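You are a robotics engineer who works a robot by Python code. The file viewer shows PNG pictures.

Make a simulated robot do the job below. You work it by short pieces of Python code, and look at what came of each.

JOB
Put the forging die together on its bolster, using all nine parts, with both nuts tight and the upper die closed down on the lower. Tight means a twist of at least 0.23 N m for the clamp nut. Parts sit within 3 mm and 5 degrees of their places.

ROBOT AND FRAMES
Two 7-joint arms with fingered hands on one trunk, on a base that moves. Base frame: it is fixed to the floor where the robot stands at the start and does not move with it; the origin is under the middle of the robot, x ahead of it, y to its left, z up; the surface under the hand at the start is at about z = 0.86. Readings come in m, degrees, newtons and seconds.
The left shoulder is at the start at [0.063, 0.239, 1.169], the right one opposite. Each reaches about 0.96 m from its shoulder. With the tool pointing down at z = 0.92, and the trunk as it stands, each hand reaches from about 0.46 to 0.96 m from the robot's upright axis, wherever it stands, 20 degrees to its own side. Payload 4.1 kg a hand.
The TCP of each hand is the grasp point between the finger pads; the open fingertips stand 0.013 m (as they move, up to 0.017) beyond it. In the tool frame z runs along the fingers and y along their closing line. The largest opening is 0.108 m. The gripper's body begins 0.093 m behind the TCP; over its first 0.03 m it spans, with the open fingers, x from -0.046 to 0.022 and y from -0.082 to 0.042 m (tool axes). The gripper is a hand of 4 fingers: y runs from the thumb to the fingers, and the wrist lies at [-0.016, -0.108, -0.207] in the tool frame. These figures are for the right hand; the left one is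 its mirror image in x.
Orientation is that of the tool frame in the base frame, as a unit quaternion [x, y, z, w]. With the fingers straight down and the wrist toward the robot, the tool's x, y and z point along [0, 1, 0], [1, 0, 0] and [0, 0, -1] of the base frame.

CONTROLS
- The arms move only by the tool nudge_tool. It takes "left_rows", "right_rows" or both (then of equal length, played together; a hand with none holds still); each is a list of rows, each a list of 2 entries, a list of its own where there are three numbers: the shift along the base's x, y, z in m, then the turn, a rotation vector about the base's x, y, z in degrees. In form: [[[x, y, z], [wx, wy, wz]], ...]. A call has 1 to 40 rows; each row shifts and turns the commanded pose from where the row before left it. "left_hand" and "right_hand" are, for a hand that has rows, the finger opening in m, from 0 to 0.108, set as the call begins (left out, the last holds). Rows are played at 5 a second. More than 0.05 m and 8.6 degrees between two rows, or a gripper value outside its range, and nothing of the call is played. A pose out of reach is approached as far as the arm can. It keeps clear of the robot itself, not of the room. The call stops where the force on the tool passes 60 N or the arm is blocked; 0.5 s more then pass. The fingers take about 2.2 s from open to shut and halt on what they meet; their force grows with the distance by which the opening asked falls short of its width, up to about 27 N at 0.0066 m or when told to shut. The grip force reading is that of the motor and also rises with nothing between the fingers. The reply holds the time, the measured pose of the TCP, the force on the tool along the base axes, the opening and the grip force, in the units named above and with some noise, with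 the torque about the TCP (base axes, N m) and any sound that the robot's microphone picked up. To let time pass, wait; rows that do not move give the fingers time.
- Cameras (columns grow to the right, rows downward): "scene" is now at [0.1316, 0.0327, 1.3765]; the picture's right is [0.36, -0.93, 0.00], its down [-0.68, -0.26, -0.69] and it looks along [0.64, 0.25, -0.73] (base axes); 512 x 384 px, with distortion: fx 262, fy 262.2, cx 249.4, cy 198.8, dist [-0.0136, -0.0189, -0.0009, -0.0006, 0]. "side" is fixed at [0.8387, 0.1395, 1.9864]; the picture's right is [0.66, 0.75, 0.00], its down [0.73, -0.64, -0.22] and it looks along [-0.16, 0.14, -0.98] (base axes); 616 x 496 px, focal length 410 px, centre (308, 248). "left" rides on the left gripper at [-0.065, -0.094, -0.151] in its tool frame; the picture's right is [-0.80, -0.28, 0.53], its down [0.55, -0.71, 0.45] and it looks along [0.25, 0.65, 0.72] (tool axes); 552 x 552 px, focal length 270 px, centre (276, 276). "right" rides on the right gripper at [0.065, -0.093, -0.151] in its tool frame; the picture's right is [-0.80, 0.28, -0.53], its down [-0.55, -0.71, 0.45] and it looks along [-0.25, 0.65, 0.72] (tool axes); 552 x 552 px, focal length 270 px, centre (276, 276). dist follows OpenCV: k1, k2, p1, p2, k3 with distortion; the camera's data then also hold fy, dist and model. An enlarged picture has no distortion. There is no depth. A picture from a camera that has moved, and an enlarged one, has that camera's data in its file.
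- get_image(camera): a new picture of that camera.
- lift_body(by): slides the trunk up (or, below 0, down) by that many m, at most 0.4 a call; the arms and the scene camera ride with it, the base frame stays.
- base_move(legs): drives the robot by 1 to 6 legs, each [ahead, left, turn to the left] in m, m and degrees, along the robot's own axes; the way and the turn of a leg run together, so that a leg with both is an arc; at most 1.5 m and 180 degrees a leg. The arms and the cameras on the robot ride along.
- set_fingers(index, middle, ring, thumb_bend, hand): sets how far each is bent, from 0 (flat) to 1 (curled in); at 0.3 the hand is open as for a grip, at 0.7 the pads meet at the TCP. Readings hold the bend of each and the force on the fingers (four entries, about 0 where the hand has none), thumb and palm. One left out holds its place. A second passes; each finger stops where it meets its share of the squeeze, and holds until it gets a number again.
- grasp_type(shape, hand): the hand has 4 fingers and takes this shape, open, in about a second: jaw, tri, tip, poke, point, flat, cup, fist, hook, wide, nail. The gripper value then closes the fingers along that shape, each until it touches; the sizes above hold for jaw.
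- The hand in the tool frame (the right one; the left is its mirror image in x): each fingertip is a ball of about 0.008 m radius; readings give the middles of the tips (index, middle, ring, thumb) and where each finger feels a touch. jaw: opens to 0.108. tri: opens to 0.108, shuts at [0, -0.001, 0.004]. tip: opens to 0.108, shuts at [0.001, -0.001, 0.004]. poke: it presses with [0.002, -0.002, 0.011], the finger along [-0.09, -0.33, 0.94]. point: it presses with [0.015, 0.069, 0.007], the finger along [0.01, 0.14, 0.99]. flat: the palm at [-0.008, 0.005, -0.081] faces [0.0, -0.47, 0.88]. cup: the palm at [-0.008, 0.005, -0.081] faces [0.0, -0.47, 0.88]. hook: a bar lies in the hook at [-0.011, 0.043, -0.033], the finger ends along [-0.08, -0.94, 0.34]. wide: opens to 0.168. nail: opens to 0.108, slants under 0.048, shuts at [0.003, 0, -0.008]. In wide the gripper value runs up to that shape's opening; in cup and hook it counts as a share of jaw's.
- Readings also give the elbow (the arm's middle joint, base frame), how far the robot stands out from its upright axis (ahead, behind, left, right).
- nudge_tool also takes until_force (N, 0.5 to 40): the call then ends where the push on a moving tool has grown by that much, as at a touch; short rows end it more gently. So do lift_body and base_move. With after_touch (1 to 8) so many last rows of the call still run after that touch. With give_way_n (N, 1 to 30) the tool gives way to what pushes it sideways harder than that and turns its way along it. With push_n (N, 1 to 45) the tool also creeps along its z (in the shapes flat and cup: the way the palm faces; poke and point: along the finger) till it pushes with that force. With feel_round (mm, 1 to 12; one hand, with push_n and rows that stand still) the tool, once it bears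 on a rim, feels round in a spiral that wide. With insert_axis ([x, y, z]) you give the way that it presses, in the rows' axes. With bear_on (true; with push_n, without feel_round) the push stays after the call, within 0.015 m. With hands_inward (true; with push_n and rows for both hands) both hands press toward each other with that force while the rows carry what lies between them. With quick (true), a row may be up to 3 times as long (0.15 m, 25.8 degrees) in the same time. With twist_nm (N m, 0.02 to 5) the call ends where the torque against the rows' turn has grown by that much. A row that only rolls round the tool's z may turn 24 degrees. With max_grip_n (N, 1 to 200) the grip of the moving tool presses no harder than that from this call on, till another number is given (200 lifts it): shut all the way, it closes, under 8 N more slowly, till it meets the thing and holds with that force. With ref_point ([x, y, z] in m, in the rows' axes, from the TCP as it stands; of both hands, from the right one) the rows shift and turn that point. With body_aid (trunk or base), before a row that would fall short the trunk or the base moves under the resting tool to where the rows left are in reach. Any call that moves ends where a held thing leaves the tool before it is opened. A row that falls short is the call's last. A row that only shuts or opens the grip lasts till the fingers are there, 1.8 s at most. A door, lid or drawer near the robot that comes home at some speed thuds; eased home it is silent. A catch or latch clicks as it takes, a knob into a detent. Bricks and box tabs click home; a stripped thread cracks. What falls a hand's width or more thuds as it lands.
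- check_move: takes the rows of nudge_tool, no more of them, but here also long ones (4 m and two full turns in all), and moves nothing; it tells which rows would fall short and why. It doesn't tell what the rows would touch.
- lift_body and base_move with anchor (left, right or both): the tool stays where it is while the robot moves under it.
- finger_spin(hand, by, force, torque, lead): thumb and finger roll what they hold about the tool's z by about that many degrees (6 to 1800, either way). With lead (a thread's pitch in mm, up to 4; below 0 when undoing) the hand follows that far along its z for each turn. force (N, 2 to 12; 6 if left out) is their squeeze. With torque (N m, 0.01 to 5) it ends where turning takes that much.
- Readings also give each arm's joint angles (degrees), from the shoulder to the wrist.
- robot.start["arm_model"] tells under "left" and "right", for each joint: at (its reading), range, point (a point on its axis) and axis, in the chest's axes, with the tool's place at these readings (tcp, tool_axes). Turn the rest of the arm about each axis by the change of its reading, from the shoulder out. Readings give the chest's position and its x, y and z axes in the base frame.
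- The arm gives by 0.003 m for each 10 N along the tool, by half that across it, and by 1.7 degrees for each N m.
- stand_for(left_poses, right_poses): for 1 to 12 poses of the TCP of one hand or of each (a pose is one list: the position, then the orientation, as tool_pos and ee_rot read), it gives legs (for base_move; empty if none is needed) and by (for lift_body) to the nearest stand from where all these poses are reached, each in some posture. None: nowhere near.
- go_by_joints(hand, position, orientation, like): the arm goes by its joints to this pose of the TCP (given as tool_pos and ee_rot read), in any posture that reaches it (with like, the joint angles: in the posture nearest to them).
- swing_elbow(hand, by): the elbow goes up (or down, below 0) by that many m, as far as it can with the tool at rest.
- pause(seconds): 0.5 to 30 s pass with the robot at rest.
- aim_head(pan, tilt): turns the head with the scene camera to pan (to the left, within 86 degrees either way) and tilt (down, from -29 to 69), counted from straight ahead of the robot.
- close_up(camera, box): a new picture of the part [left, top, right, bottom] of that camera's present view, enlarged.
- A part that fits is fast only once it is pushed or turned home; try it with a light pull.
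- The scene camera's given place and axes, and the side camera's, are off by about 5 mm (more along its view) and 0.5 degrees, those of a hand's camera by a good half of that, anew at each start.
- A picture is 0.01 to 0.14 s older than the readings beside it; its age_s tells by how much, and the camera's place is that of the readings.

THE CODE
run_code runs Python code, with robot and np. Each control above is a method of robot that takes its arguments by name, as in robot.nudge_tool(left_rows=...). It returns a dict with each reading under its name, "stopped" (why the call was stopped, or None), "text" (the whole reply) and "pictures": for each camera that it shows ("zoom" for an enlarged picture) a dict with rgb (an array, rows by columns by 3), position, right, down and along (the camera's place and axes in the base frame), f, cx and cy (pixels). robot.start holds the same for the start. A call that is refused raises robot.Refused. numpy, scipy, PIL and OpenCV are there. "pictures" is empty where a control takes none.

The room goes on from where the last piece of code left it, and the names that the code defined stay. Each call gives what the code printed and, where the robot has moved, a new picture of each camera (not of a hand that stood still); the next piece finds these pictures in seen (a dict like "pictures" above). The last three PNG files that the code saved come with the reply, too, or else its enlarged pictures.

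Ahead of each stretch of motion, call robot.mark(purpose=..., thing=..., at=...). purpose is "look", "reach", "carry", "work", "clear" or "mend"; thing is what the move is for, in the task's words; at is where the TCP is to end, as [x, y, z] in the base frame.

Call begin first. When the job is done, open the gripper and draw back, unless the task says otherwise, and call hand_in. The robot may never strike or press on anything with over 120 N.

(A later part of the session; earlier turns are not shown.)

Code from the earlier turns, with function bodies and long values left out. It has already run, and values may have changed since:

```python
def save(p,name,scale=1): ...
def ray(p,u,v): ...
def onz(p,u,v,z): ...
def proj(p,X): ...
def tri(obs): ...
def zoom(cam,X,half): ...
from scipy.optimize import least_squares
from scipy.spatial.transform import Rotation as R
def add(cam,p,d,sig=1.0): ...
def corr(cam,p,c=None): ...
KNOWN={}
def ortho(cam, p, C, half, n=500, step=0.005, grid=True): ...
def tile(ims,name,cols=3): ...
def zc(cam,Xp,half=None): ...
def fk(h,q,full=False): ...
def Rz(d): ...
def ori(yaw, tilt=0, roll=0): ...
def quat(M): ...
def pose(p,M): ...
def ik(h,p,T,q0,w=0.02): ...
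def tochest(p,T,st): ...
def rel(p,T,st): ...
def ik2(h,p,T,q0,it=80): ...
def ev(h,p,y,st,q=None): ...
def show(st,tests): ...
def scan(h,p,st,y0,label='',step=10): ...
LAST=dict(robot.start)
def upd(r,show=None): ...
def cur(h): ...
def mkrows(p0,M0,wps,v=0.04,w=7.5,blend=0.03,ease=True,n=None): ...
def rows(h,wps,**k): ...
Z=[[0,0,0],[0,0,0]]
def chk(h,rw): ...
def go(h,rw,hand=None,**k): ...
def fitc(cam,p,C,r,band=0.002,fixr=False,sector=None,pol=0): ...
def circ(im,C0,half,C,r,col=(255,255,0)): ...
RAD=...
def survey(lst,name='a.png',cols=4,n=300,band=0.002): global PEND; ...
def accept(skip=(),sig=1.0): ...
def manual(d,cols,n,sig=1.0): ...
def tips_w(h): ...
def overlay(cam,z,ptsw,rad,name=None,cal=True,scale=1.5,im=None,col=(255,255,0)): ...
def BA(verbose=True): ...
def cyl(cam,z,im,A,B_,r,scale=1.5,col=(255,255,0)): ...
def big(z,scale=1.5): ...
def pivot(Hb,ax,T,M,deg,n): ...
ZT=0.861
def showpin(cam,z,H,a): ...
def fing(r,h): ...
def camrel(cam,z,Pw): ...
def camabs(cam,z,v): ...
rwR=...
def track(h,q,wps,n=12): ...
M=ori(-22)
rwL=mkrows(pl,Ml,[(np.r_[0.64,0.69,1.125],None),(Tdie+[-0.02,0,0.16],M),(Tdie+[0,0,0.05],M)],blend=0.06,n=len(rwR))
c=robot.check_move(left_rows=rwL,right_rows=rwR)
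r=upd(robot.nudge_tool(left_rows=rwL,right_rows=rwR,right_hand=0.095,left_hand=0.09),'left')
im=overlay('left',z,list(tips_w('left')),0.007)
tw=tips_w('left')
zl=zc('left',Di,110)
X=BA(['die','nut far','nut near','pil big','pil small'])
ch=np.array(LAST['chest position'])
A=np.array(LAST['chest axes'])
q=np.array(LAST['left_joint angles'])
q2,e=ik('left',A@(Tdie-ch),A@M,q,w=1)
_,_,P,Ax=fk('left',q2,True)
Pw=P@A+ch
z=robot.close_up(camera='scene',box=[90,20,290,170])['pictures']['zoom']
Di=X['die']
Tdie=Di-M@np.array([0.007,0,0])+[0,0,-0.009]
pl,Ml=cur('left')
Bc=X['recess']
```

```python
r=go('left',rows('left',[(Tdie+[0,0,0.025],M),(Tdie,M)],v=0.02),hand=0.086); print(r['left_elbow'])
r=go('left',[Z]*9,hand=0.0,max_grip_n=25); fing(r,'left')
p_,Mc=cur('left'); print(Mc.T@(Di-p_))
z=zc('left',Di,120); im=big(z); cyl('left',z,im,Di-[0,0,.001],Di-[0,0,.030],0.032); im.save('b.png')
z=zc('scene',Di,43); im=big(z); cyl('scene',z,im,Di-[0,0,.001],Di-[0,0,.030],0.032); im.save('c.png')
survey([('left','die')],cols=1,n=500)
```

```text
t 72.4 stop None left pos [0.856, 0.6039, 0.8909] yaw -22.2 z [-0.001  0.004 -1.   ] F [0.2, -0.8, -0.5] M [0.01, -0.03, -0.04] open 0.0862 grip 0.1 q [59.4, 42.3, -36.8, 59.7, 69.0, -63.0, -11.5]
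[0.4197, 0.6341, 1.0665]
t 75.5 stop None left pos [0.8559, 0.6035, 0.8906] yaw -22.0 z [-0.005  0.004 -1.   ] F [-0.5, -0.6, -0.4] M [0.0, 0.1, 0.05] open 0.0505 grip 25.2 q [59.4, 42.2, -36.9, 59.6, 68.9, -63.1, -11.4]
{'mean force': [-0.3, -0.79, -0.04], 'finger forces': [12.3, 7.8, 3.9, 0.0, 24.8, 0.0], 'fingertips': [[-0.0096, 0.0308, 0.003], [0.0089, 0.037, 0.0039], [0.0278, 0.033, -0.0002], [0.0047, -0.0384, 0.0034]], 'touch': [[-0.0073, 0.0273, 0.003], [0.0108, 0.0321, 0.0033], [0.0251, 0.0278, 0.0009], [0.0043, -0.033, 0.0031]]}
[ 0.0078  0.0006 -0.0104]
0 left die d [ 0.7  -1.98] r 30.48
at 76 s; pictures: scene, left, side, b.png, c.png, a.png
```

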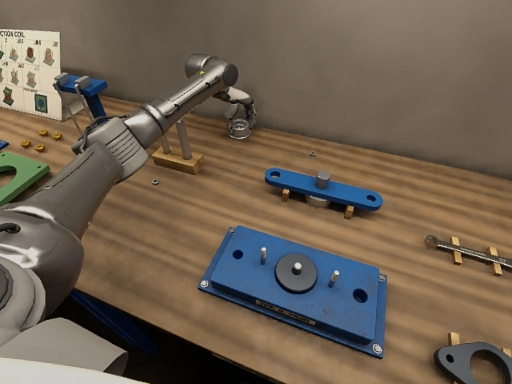

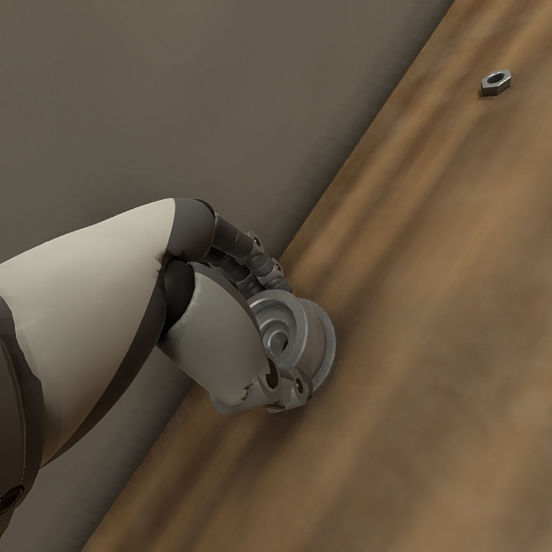

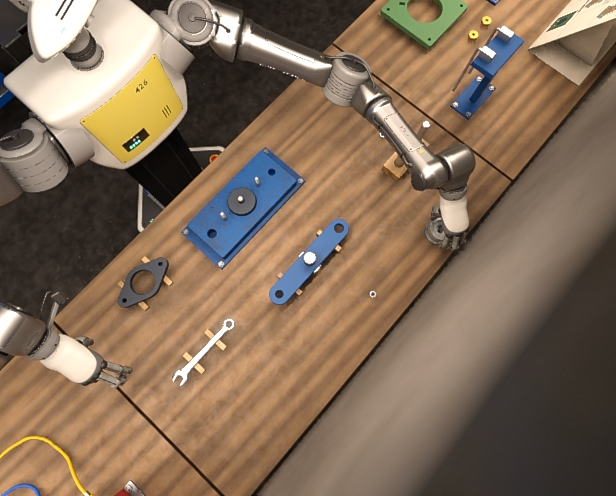

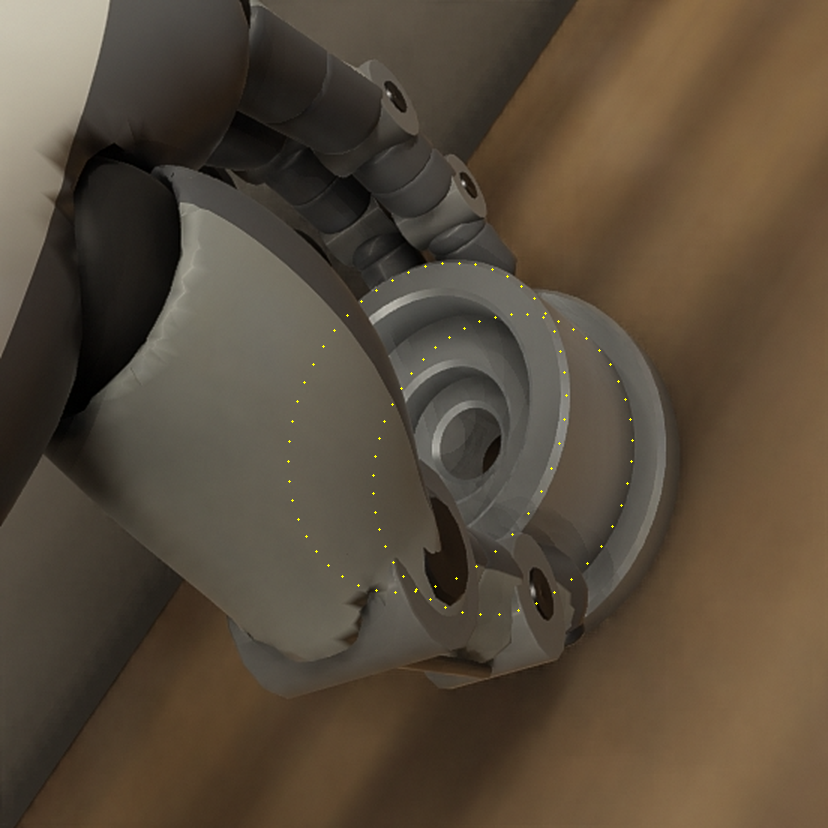

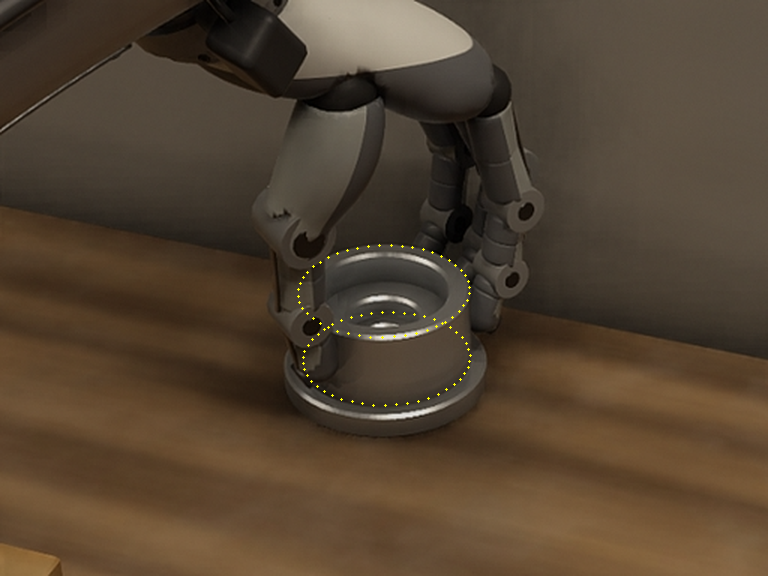

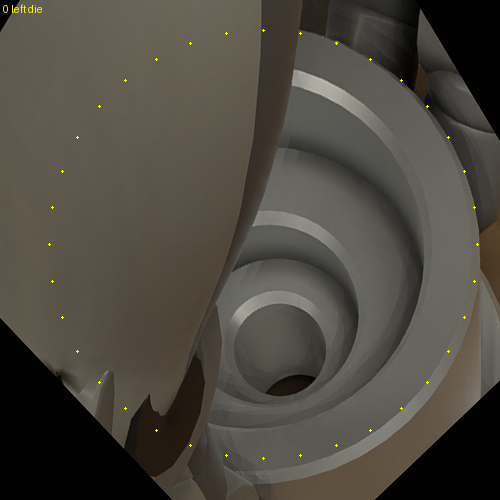

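```python
Dt=Mc.T@(Di-p_); Dc=camrel('left',zc('left',Di),Di)
Mb=ori(-128); Ej=X['ej4']; T=np.r_[Ej[:2],Ej[2]+0.047]-Mb@Dt
robot.mark(purpose='carry',thing='lower die',at=[T[0],T[1],0.946])
rw=rows('left',[(p_+[0,-0.005,0.11],Mc),(np.r_[0.68,0.40,1.025],ori(-70)),(np.r_[T[:2],1.015],Mb),(T,Mb)],blend=0.04,v=0.033,w=6.5)+[Z]
c=chk('left',rw)
if 'every row' in c['text']:
    r=go('left',rw); fing(r,'left'); print(r['left_elbow'])
z=robot.get_image(camera='left')['pictures']['left']; X['dh']=camabs('left',z,Dc); p_,Mc=cur('left'); Dn=X['dh']
print(Dn,p_+Mc@Dt); RAD['dh']=0.031
survey([('left','dh'),('left','stud L'),('left','hole L'),('scene','dh'),('scene','stud L'),('scene','stud R')],cols=3,n=400)
def showdie(cam,z,Dn):
    im=big(z); cyl(cam,z,im,Dn-[0,0,.001],Dn-[0,0,.030],0.032); cyl(cam,z,im,Dn-[0,0,.031],Dn-[0,0,.039],0.038,col=(255,0,0)); cyl(cam,z,im,X['d2'],X['d2']-[0,0,1e-4],0.0375,col=(0,255,0)); return im
showdie('left',zc('left',Dn-[0,0,0.04],130),Dn).save('b.png'); showdie('scene',zc('scene',Dn-[0,0,0.03],50),Dn).save('c.png')
```

```text
25 rows: every row is in reach
left fingertips at the last pose, as now bent (base frame): [[0.409, 0.232, 0.969], [0.419, 0.216, 0.969], [0.436, 0.208, 0.973], [0.461, 0.278, 0.97]]
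t 81.0 stop None left pos [0.4347, 0.2505, 0.9736] yaw -128.1 z [-0.01  -0.003 -1.   ] F [-0.1, 0.4, -8.9] M [0.03, 0.04, -0.01] open 0.0487 grip 24.9 q [55.4, 39.0, -37.7, 134.6, 109.5, -90.4, -33.0]
{'finger forces': [12.2, 7.3, 6.0, 0.0, 23.0, 0.0], 'fingertips': [[-0.009, 0.0292, 0.0044], [0.0096, 0.0375, 0.0044], [0.0268, 0.0333, 0.0012], [0.0047, -0.0384, 0.0034]], 'touch': [[-0.0067, 0.0263, 0.0027], [0.0099, 0.032, 0.0055], [0.0253, 0.0299, -0.0003], [0.0033, -0.0325, 0.0034]]}
[0.4102, 0.6224, 1.0345]
[0.4419 0.2481 0.9828] [0.4406 0.2452 0.984 ]
0 left dh d [1.11 0.44] r 31.12
1 left stud L d [ 1.75 -1.47] r 3.86
2 left hole L d [1.36 1.79] r 11.47
3 scene dh d [0.49 0.44] r 31.08
4 scene stud L d [0.15 1.06] r 4.07
5 scene stud R d [0.46 0.99] r 4.11
at 81 s; pictures: scene, left, side, a.png, b.png, c.png
```

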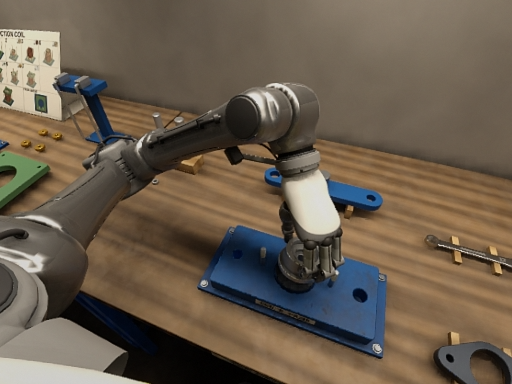

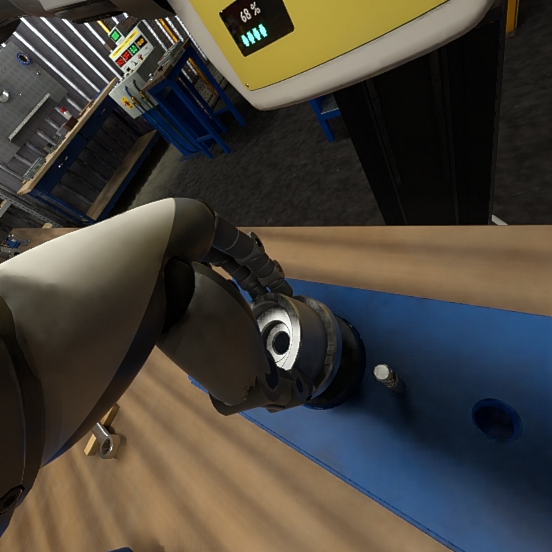

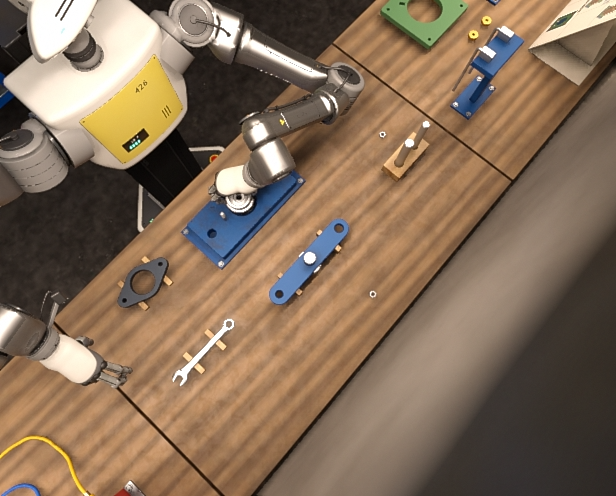

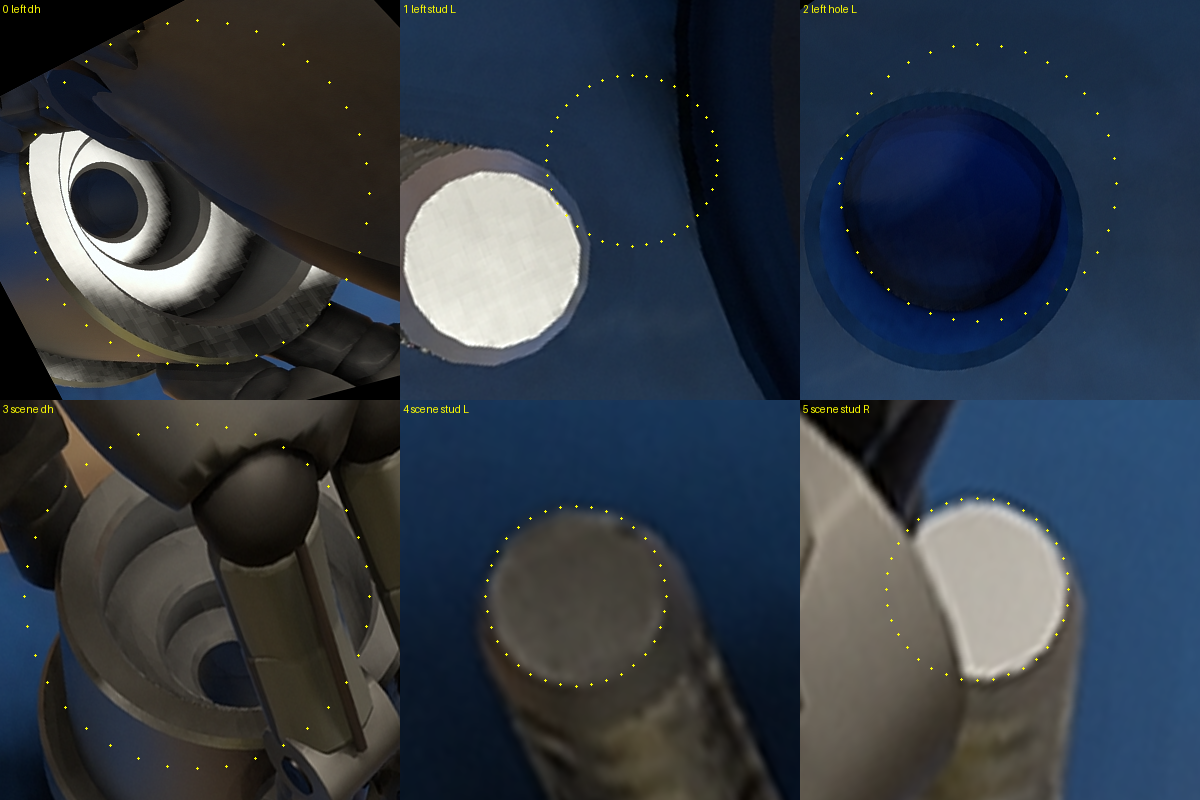

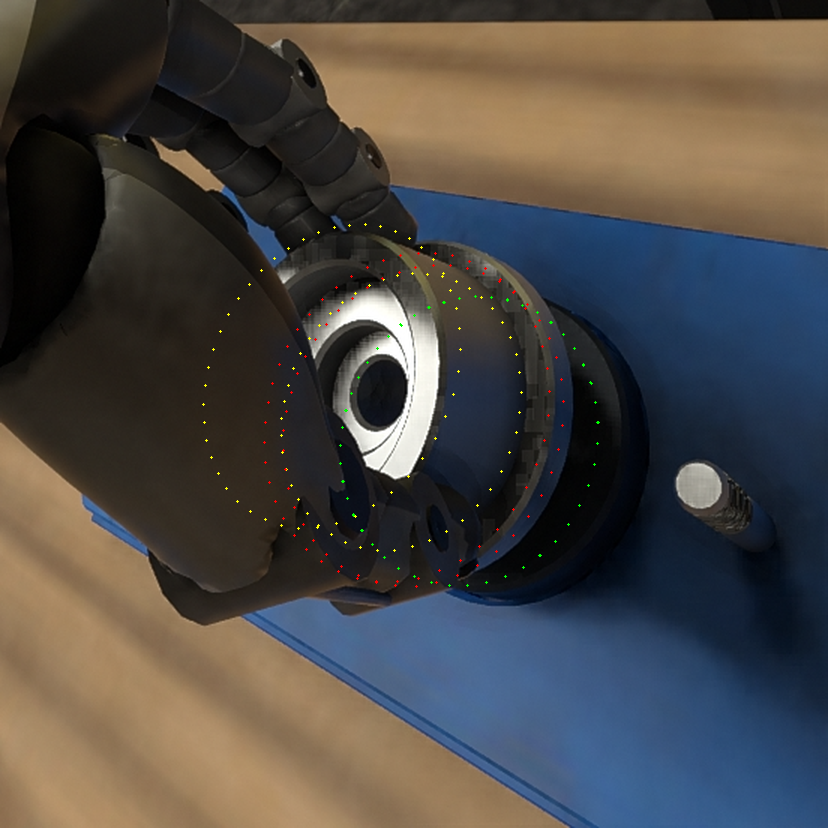

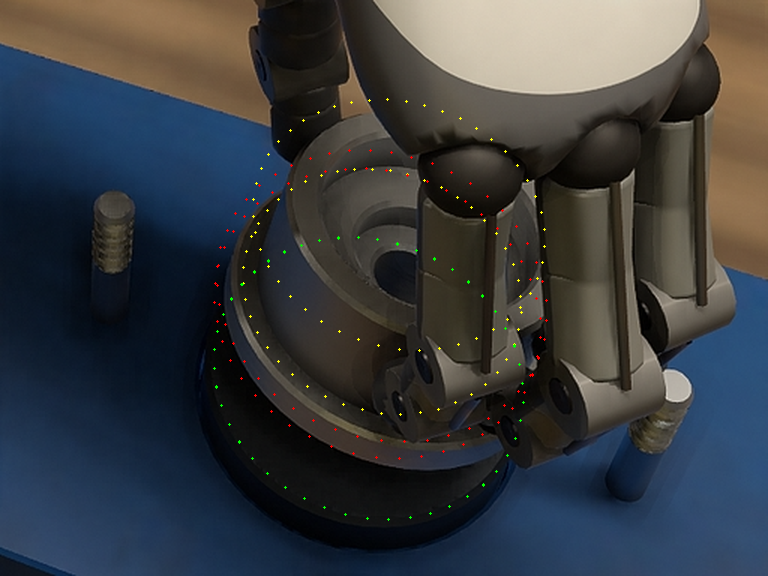

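```python
manual({1:(493,259),2:(943,231),4:(576,597),5:(977,590)},3,400,1.5)
X=BA(['stud L','hole L','recess','die','nut far'])
V={'left':zc('left',Dn-[0,0,0.025],75),'scene':zc('scene',Dn-[0,0,0.025],43),'side':zc('side',Dn-[0,0,0.025],52)}
for k,nm in zip(V,['a.png','b.png','c.png']): save(V[k],nm,2)
print(robot.get_image(camera='left')['pictures']['left']['position'], cur('left')[0]+cur('left')[1]@np.array([-0.065,-0.094,-0.151]))
```

```text
scene [-0.   6.5  5.8] [-0.44 -0.33  0.29]
side [-2.9  2.   1.4] [0.13 0.17 0.09]
left [-2.6  1.6  1.4] [-0.02 -0.02  0.02]
right [-3.3 -1.3  4.7] [0.56 0.41 0.32]
die [0.8604 0.6123 0.9008] [0.6 0.5 0.9]
hole L [0.4252 0.3671 0.9042] [0.3 0.4 0.7]
nut far [0.8659 0.3515 0.8683] [0.5 0.5 0.8]
recess [0.4397 0.248  0.9042] [0.4 0.4 0.7]
stud L [0.4319 0.3135 0.9533] [0.3 0.4 0.7]
rms 0.43 []
[0.4421 0.3655 1.1235] [0.4429 0.365  1.1242]
at 81 s; pictures: a.png, b.png, c.png
```

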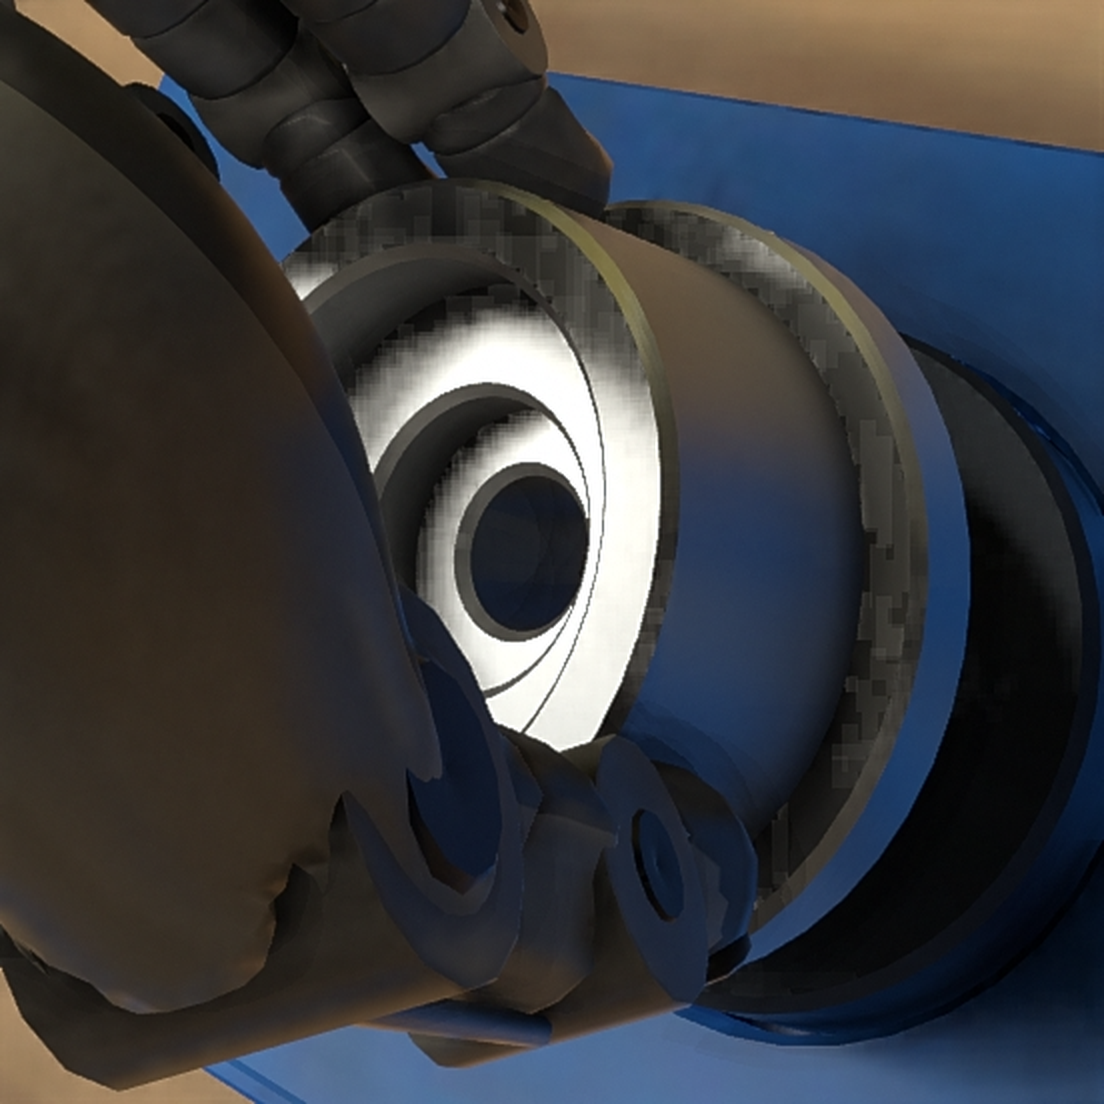

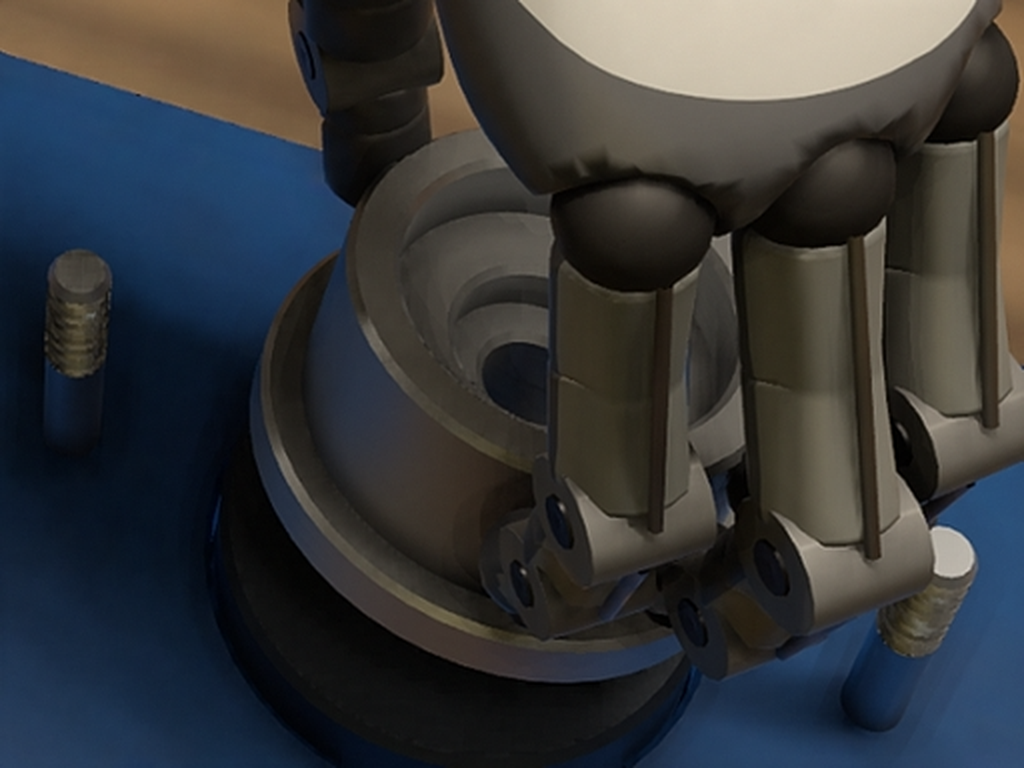

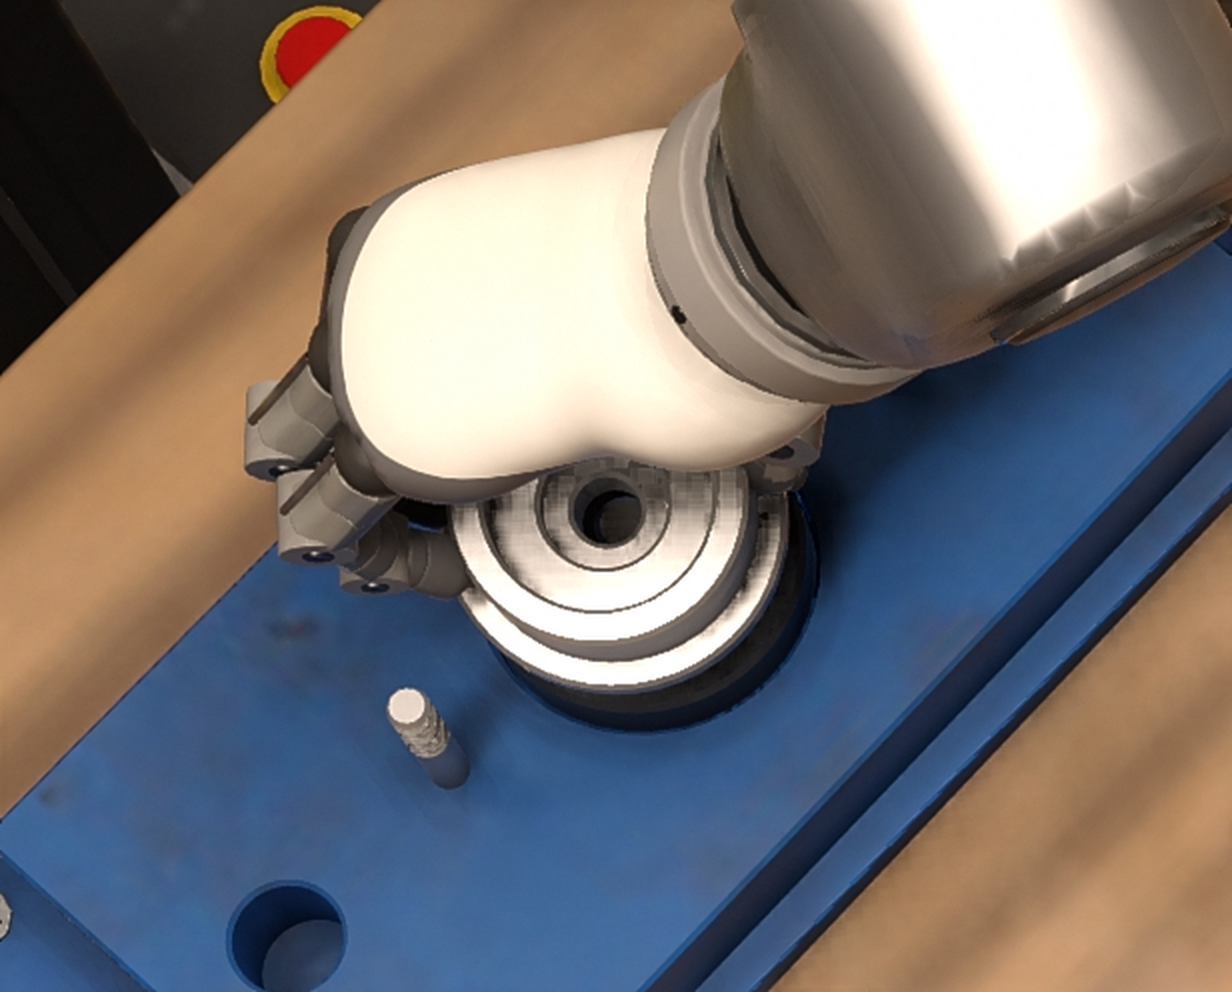

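```python
def axis_from(a,b): return R.from_rotvec([a,b,0]).apply([0,0,1.])
def fitrev(picks,circles,C0,scale=2,free=(),a0=(0,0)):
    # picks: list of (cam,pic,circle name,[(u,v)...]); circles: name->(r,h below top)
    rays=[(nm,[ray(corr(cam,z),u/scale,v/scale) for u,v in uv]) for cam,z,nm,uv in picks]
    def f(x):
        n=axis_from(x[3],x[4]); cc={k:list(v) for k,v in circles.items()}; r=[]
        for i,(k,j,s) in enumerate(free): cc[k][j]+=x[5+i]; r.append(x[5+i]/s*0.3)
        for nm,rs in rays:
            rad,h=cc[nm]; C=x[:3]-n*h
            for o,d in rs:
                P_=o+d*((C-o)@n)/(d@n); r.append((np.linalg.norm(P_-C)-rad)*1000)
        return r
    s=least_squares(f,np.r_[C0,a0,np.zeros(len(free))],x_scale=np.r_[[1e-3]*3,[.02]*2,[1e-3]*len(free)],loss='soft_l1',f_scale=0.3)
    n=axis_from(*s.x[3:5]); print('top',s.x[:3],'axis',n,'tilt %.1f'%np.degrees(np.arccos(n[2])),'free',s.x[5:]*1000,'rms %.2f'%np.sqrt(np.mean(s.fun**2)))
    return s.x[:3],n
picks=[('left',V['left'],'C1',[(500,197),(598,272),(645,372),(660,470),(655,570),(630,668),(598,735),(330,220)]),
('left',V['left'],'C4',[(900,335),(950,440),(970,560),(955,700),(900,825),(830,910),(760,955)]),
('left',V['left'],'C3',[(700,220),(790,262),(870,375),(912,510),(905,660),(865,790),(800,880)]),
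('scene',V['scene'],'C1',[(375,185),(356,260),(385,345),(440,405),(520,458)]),
('scene',V['scene'],'C3',[(272,370),(285,450),(340,535),(430,600),(540,640)]),
('scene',V['scene'],'C4',[(250,420),(275,525),(340,600),(440,660),(560,683),(640,672)]),
('side',V['side'],'C1',[(456,520),(480,585),(540,630),(610,641),(690,610),(738,550),(749,490)]),
('side',V['side'],'C3',[(470,595),(520,657),(610,685),(700,660),(765,590),(783,520)])]
DIE={'C1':(.031,0),'C3':(.037,.031),'C4':(.038,.039)}
Ct,n_=fitrev(picks,DIE,Dn,free=[('C1',0,.001),('C3',0,.001),('C3',1,.002),('C4',0,.0005),('C4',1,.001)])
p_,Mc=cur('left'); print('in tool',Mc.T@(Ct-p_),Mc.T@n_,'bottom centre',Ct-n_*0.04,'stem',X['ej4'],X['recess'])
ims=[]
for k in V:
    im=big(V[k],1.2); cyl(k,V[k],im,Ct-n_*.001,Ct-n_*.031,0.032,scale=1.2); cyl(k,V[k],im,Ct-n_*.032,Ct-n_*.039,0.038,scale=1.2,col=(255,0,0)); d2=np.r_[X['recess'][:2],0.9163]; cyl(k,V[k],im,d2,d2-[0,0,1e-4],0.0372,scale=1.2,col=(0,255,0)); ims.append(im)
tile(ims,'a.png',3)
```

```text
top [0.4473 0.2436 0.978 ] axis [ 0.1893 -0.0784  0.9788] tilt 11.8 free [ 1.1746  0.7151 -0.4619  0.4852  1.0633] rms 0.36
in tool [ 0.0142 -0.0023 -0.0045] [ 0.1918 -0.0469 -0.9803] bottom centre [0.4398 0.2467 0.9389] stem [0.44   0.2478 0.936 ] [0.4397 0.248  0.9042]
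at 81 s; pictures: none, as the robot has not moved
```

```python
Bt=Ct-n_*0.0405; k=np.cross(n_,[0,0,1.]); ang=np.arcsin(np.linalg.norm(k)); Rl=R.from_rotvec(k/np.linalg.norm(k)*ang).as_matrix()
tgt=np.r_[X['ej4'][:2],0.939]
P1=tgt+Rl@(p_-Bt); M1_=Rl@Mc
rw=mkrows(p_,Mc,[(P1,M1_)],n=3,ease=False)+[[[0,0,-0.005],[0,0,0]]]*5
c=chk('left',rw)
if 'every row' in c['text']:
    robot.mark(purpose='carry',thing='lower die',at=(P1-[0,0,.023]).tolist())
    r=go('left',rw,until_force=9); fing(r,'left'); print(P1-cur('left')[0])
Dn=np.r_[X['recess'][:2],0.9565]
X['d2']=np.r_[X['recess'][:2],0.9163]
showdie('left',zc('left',Dn-[0,0,0.02],100),Dn).save('b.png'); showdie('scene',zc('scene',Dn-[0,0,0.02],43),Dn).save('c.png')
```

```text
8 rows: every row is in reach
left fingertips at the last pose, as now bent (base frame): [[0.405, 0.237, 0.94], [0.414, 0.22, 0.942], [0.429, 0.211, 0.949], [0.455, 0.282, 0.946]]
t 83.1 stop None left pos [0.4275, 0.2542, 0.9491] yaw -127.7 z [ 0.181 -0.085 -0.98 ] F [1.0, 0.9, -5.1] M [-0.05, 0.13, 0.02] open 0.0487 grip 24.7 q [48.5, 41.6, -38.1, 143.9, 96.7, -86.3, -37.1]
{'finger forces': [12.1, 7.4, 6.0, 0.0, 24.2, 0.0], 'fingertips': [[-0.009, 0.0292, 0.0044], [0.0096, 0.0361, 0.0039], [0.0268, 0.0333, 0.0012], [0.0047, -0.0384, 0.0034]], 'touch': [[-0.0055, 0.0253, 0.0036], [0.0095, 0.0312, 0.0046], [0.0253, 0.0308, 0.0009], [0.0052, -0.0336, 0.0027]]}
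[0.001  0.0001 0.0231]
at 83 s; pictures: scene, left, side, b.png, c.png
```

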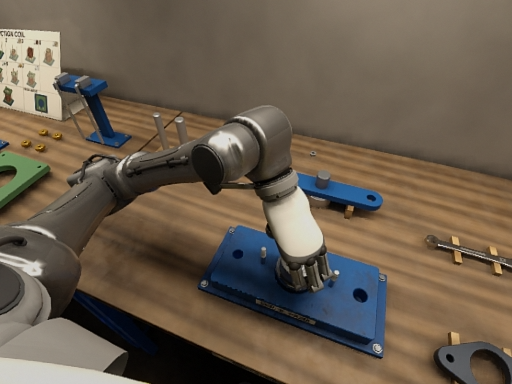

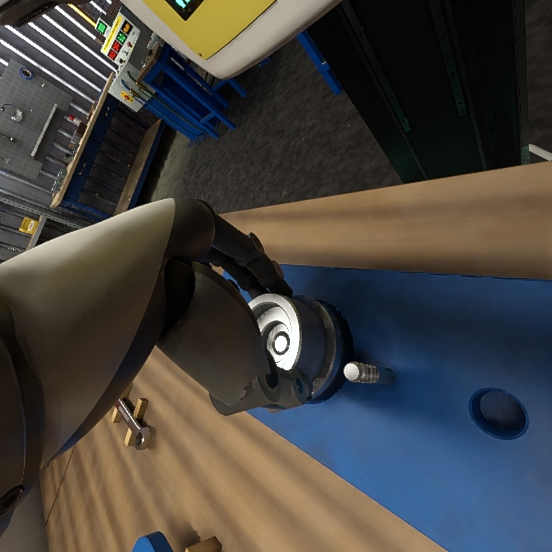

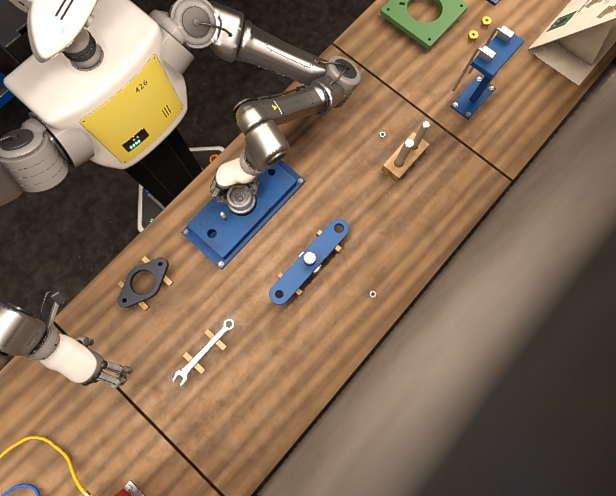

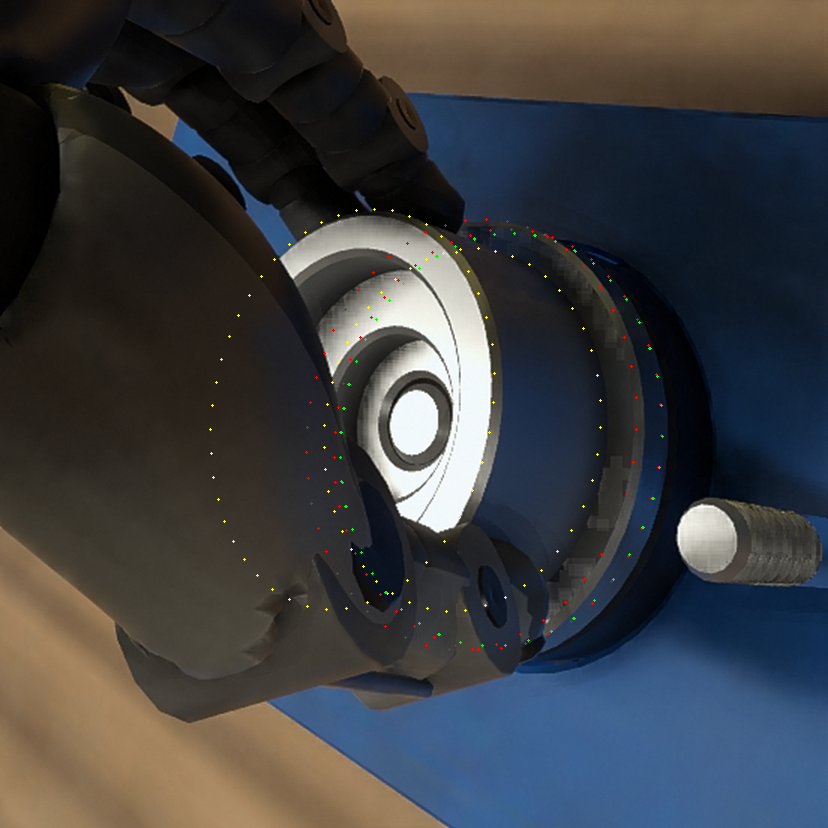

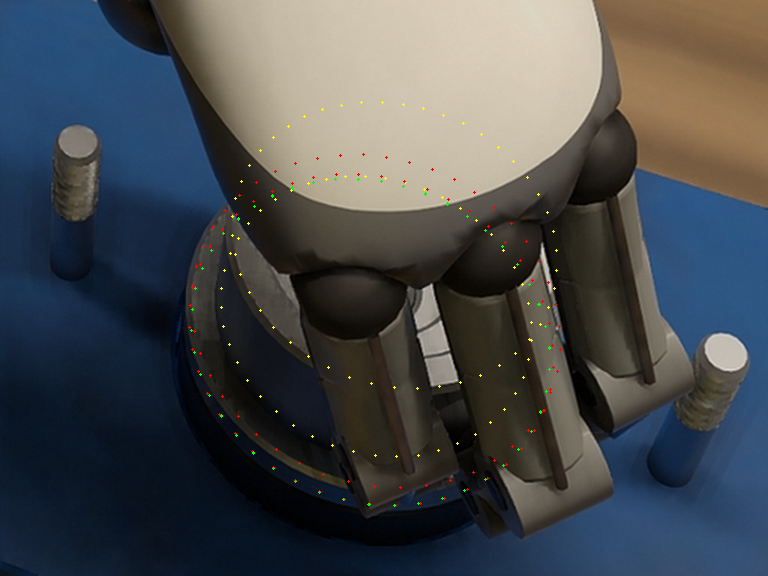

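```python
p_,Mc=cur('left'); N=X['nut far'].copy(); Mn=ori(-22.6)
Tn=np.r_[N[:2],ZT+0.004]-Mn@np.array([-0.003,0,0])
robot.mark(purpose='reach',thing='clamp nut',at=Tn.tolist())
rw=[Z,Z,Z]+rows('left',[(p_+[0,0,0.075],ori(-128)),(np.r_[0.68,0.33,1.03],ori(-70)),(Tn+[-0.015,0,0.12],Mn),(Tn+[0,0,0.04],Mn)],blend=0.04)
c=chk('left',rw)
if 'every row' in c['text']:
    r=go('left',rw,hand=0.08); print(r['left_elbow'])
    r=upd(robot.grasp_type(shape='nail',hand='left'),'left'); fing(r,'left')
X['die2']=np.r_[X['recess'][:2],0.9563]; RAD['die2']=0.0315
survey([('left','nut far'),('side','die2'),('scene','die2')],cols=3,n=400)
z=zc('scene',X['die2']-[0,0,0.02],43); save(z,'b.png',2)
```

```text
23 rows: every row is in reach
left fingertips at the last pose, as now bent (base frame): [[0.892, 0.336, 0.898], [0.905, 0.35, 0.898], [0.91, 0.367, 0.901], [0.835, 0.374, 0.899]]
t 90.0 stop None left pos [0.8681, 0.3533, 0.9015] yaw -22.7 z [-0.003 -0.002 -1.   ] F [-0.3, -0.7, 0.6] M [0.0, 0.0, -0.03] open 0.0807 grip 0.2 q [64.2, 28.9, -48.0, 72.2, 53.5, -64.7, 18.5]
[0.4619, 0.5515, 1.0545]
t 90.9 stop None left pos [0.868, 0.3531, 0.9017] yaw -22.7 z [ 0.001 -0.002 -1.   ] F [-0.3, -0.3, 0.2] M [-0.01, 0.02, 0.02] open 0.1055 grip 0.1 q [64.1, 28.9, -48.0, 72.4, 53.4, -64.7, 18.6]
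{'finger forces': [0.0, 0.0, 0.0, 0.0, 0.1, 0.0], 'fingertips': [[0.0004, 0.0621, 0.0029], [0.01, -0.0041, -0.0468], [0.0274, -0.0081, -0.0546], [0.0069, -0.0609, 0.0015]]}
0 left nut far d [0.97 1.32] r 5.35
1 side die2 d [-0.18 -0.71] r 31.96
2 scene die2 d [-0.22 -0.23] r 31.97
at 91 s; pictures: scene, left, side, a.png, b.png
```

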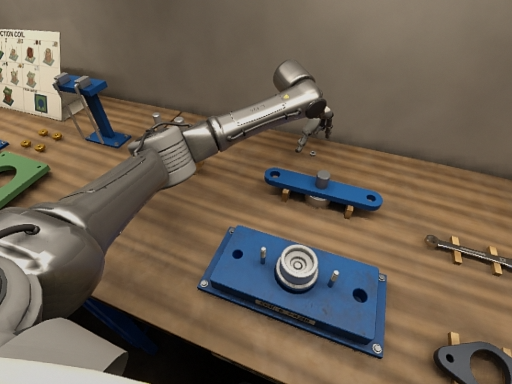

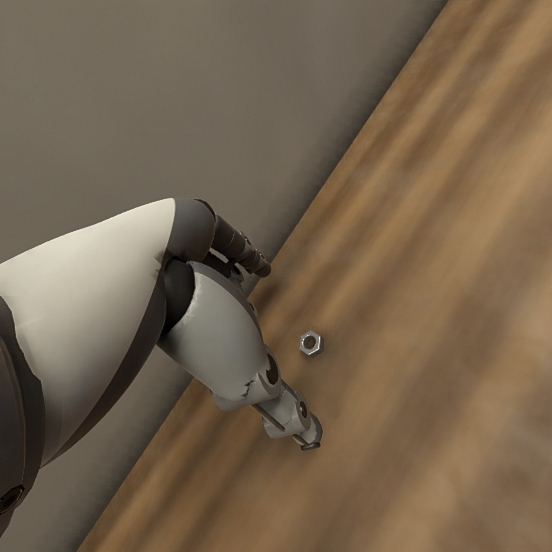

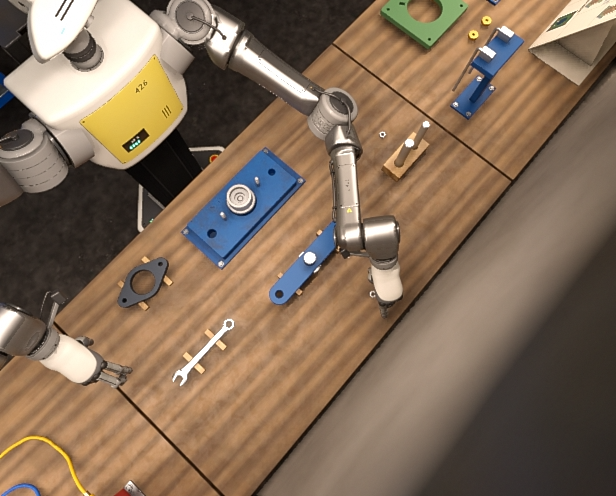

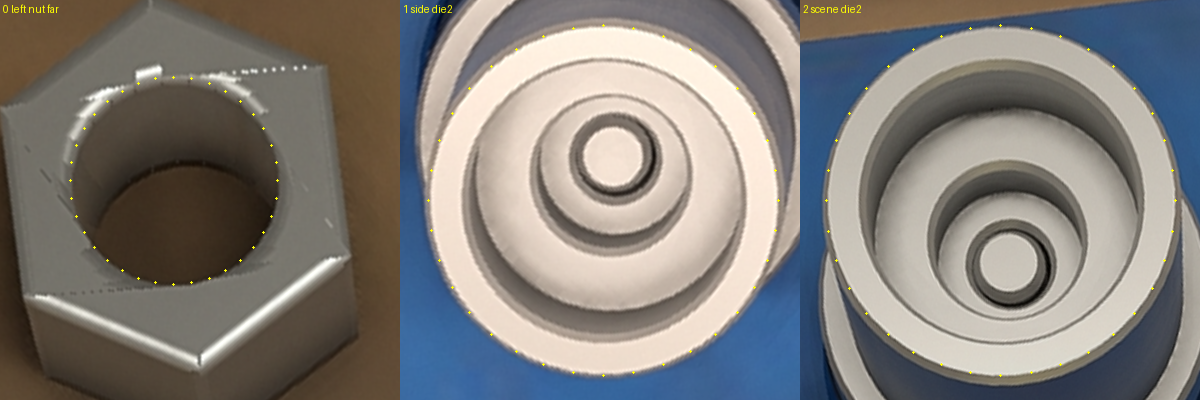

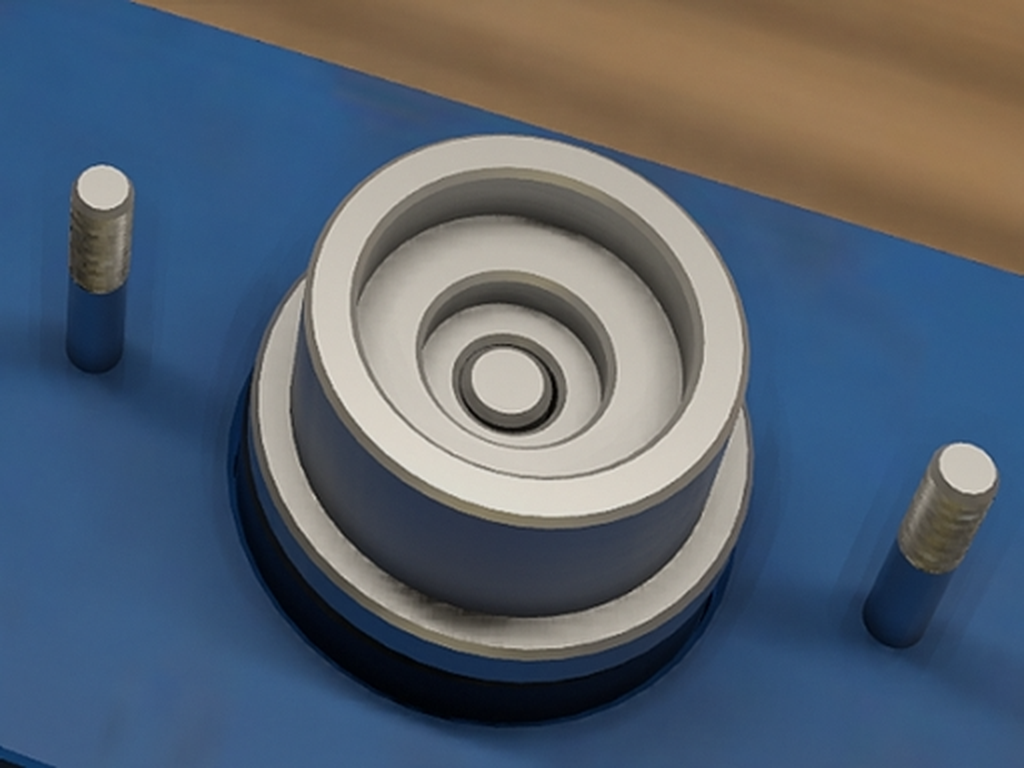

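```python
N=X['nut far']+[0.00097,0.00132,0]
Tn=np.r_[N[:2],ZT+0.016]-Mn@np.array([-0.002,0,0])
rw=rows('left',[(Tn,Mn)],n=9)
r=go('left',rw,hand=0.027); fing(r,'left')
p_,Mc=cur('left'); print(tips_w('left')[[0,3]],N)
z=zc('left',N,55); im=overlay('left',z,list(tips_w('left')[[0,3]]),0.007); cyl('left',z,im,N,N-[0,0,1e-4],0.0053); im.save('a.png')
z=zc('scene',N,43); im=overlay('scene',z,list(tips_w('left')[[0,3]]),0.007); im.save('b.png')
```

```text
t 93.2 stop None left pos [0.8678, 0.356, 0.8789] yaw -22.7 z [ 0.001 -0.002 -1.   ] F [-1.1, 0.3, -0.2] M [0.03, -0.02, -0.01] open 0.0273 grip 0.0 q [62.5, 28.1, -48.5, 71.1, 52.4, -62.5, 17.9]
{'finger forces': [0.0, 0.0, 0.0, 0.1, 0.0, 0.0], 'fingertips': [[-0.0026, 0.0217, -0.0076], [0.0085, -0.0044, -0.0511], [0.0268, -0.0078, -0.06], [0.0004, -0.0218, -0.0083]]}
[[0.8868 0.3452 0.8865]
 [0.8478 0.3648 0.8872]] [0.8668 0.3529 0.8683]
at 93 s; pictures: scene, left, side, a.png, b.png
```

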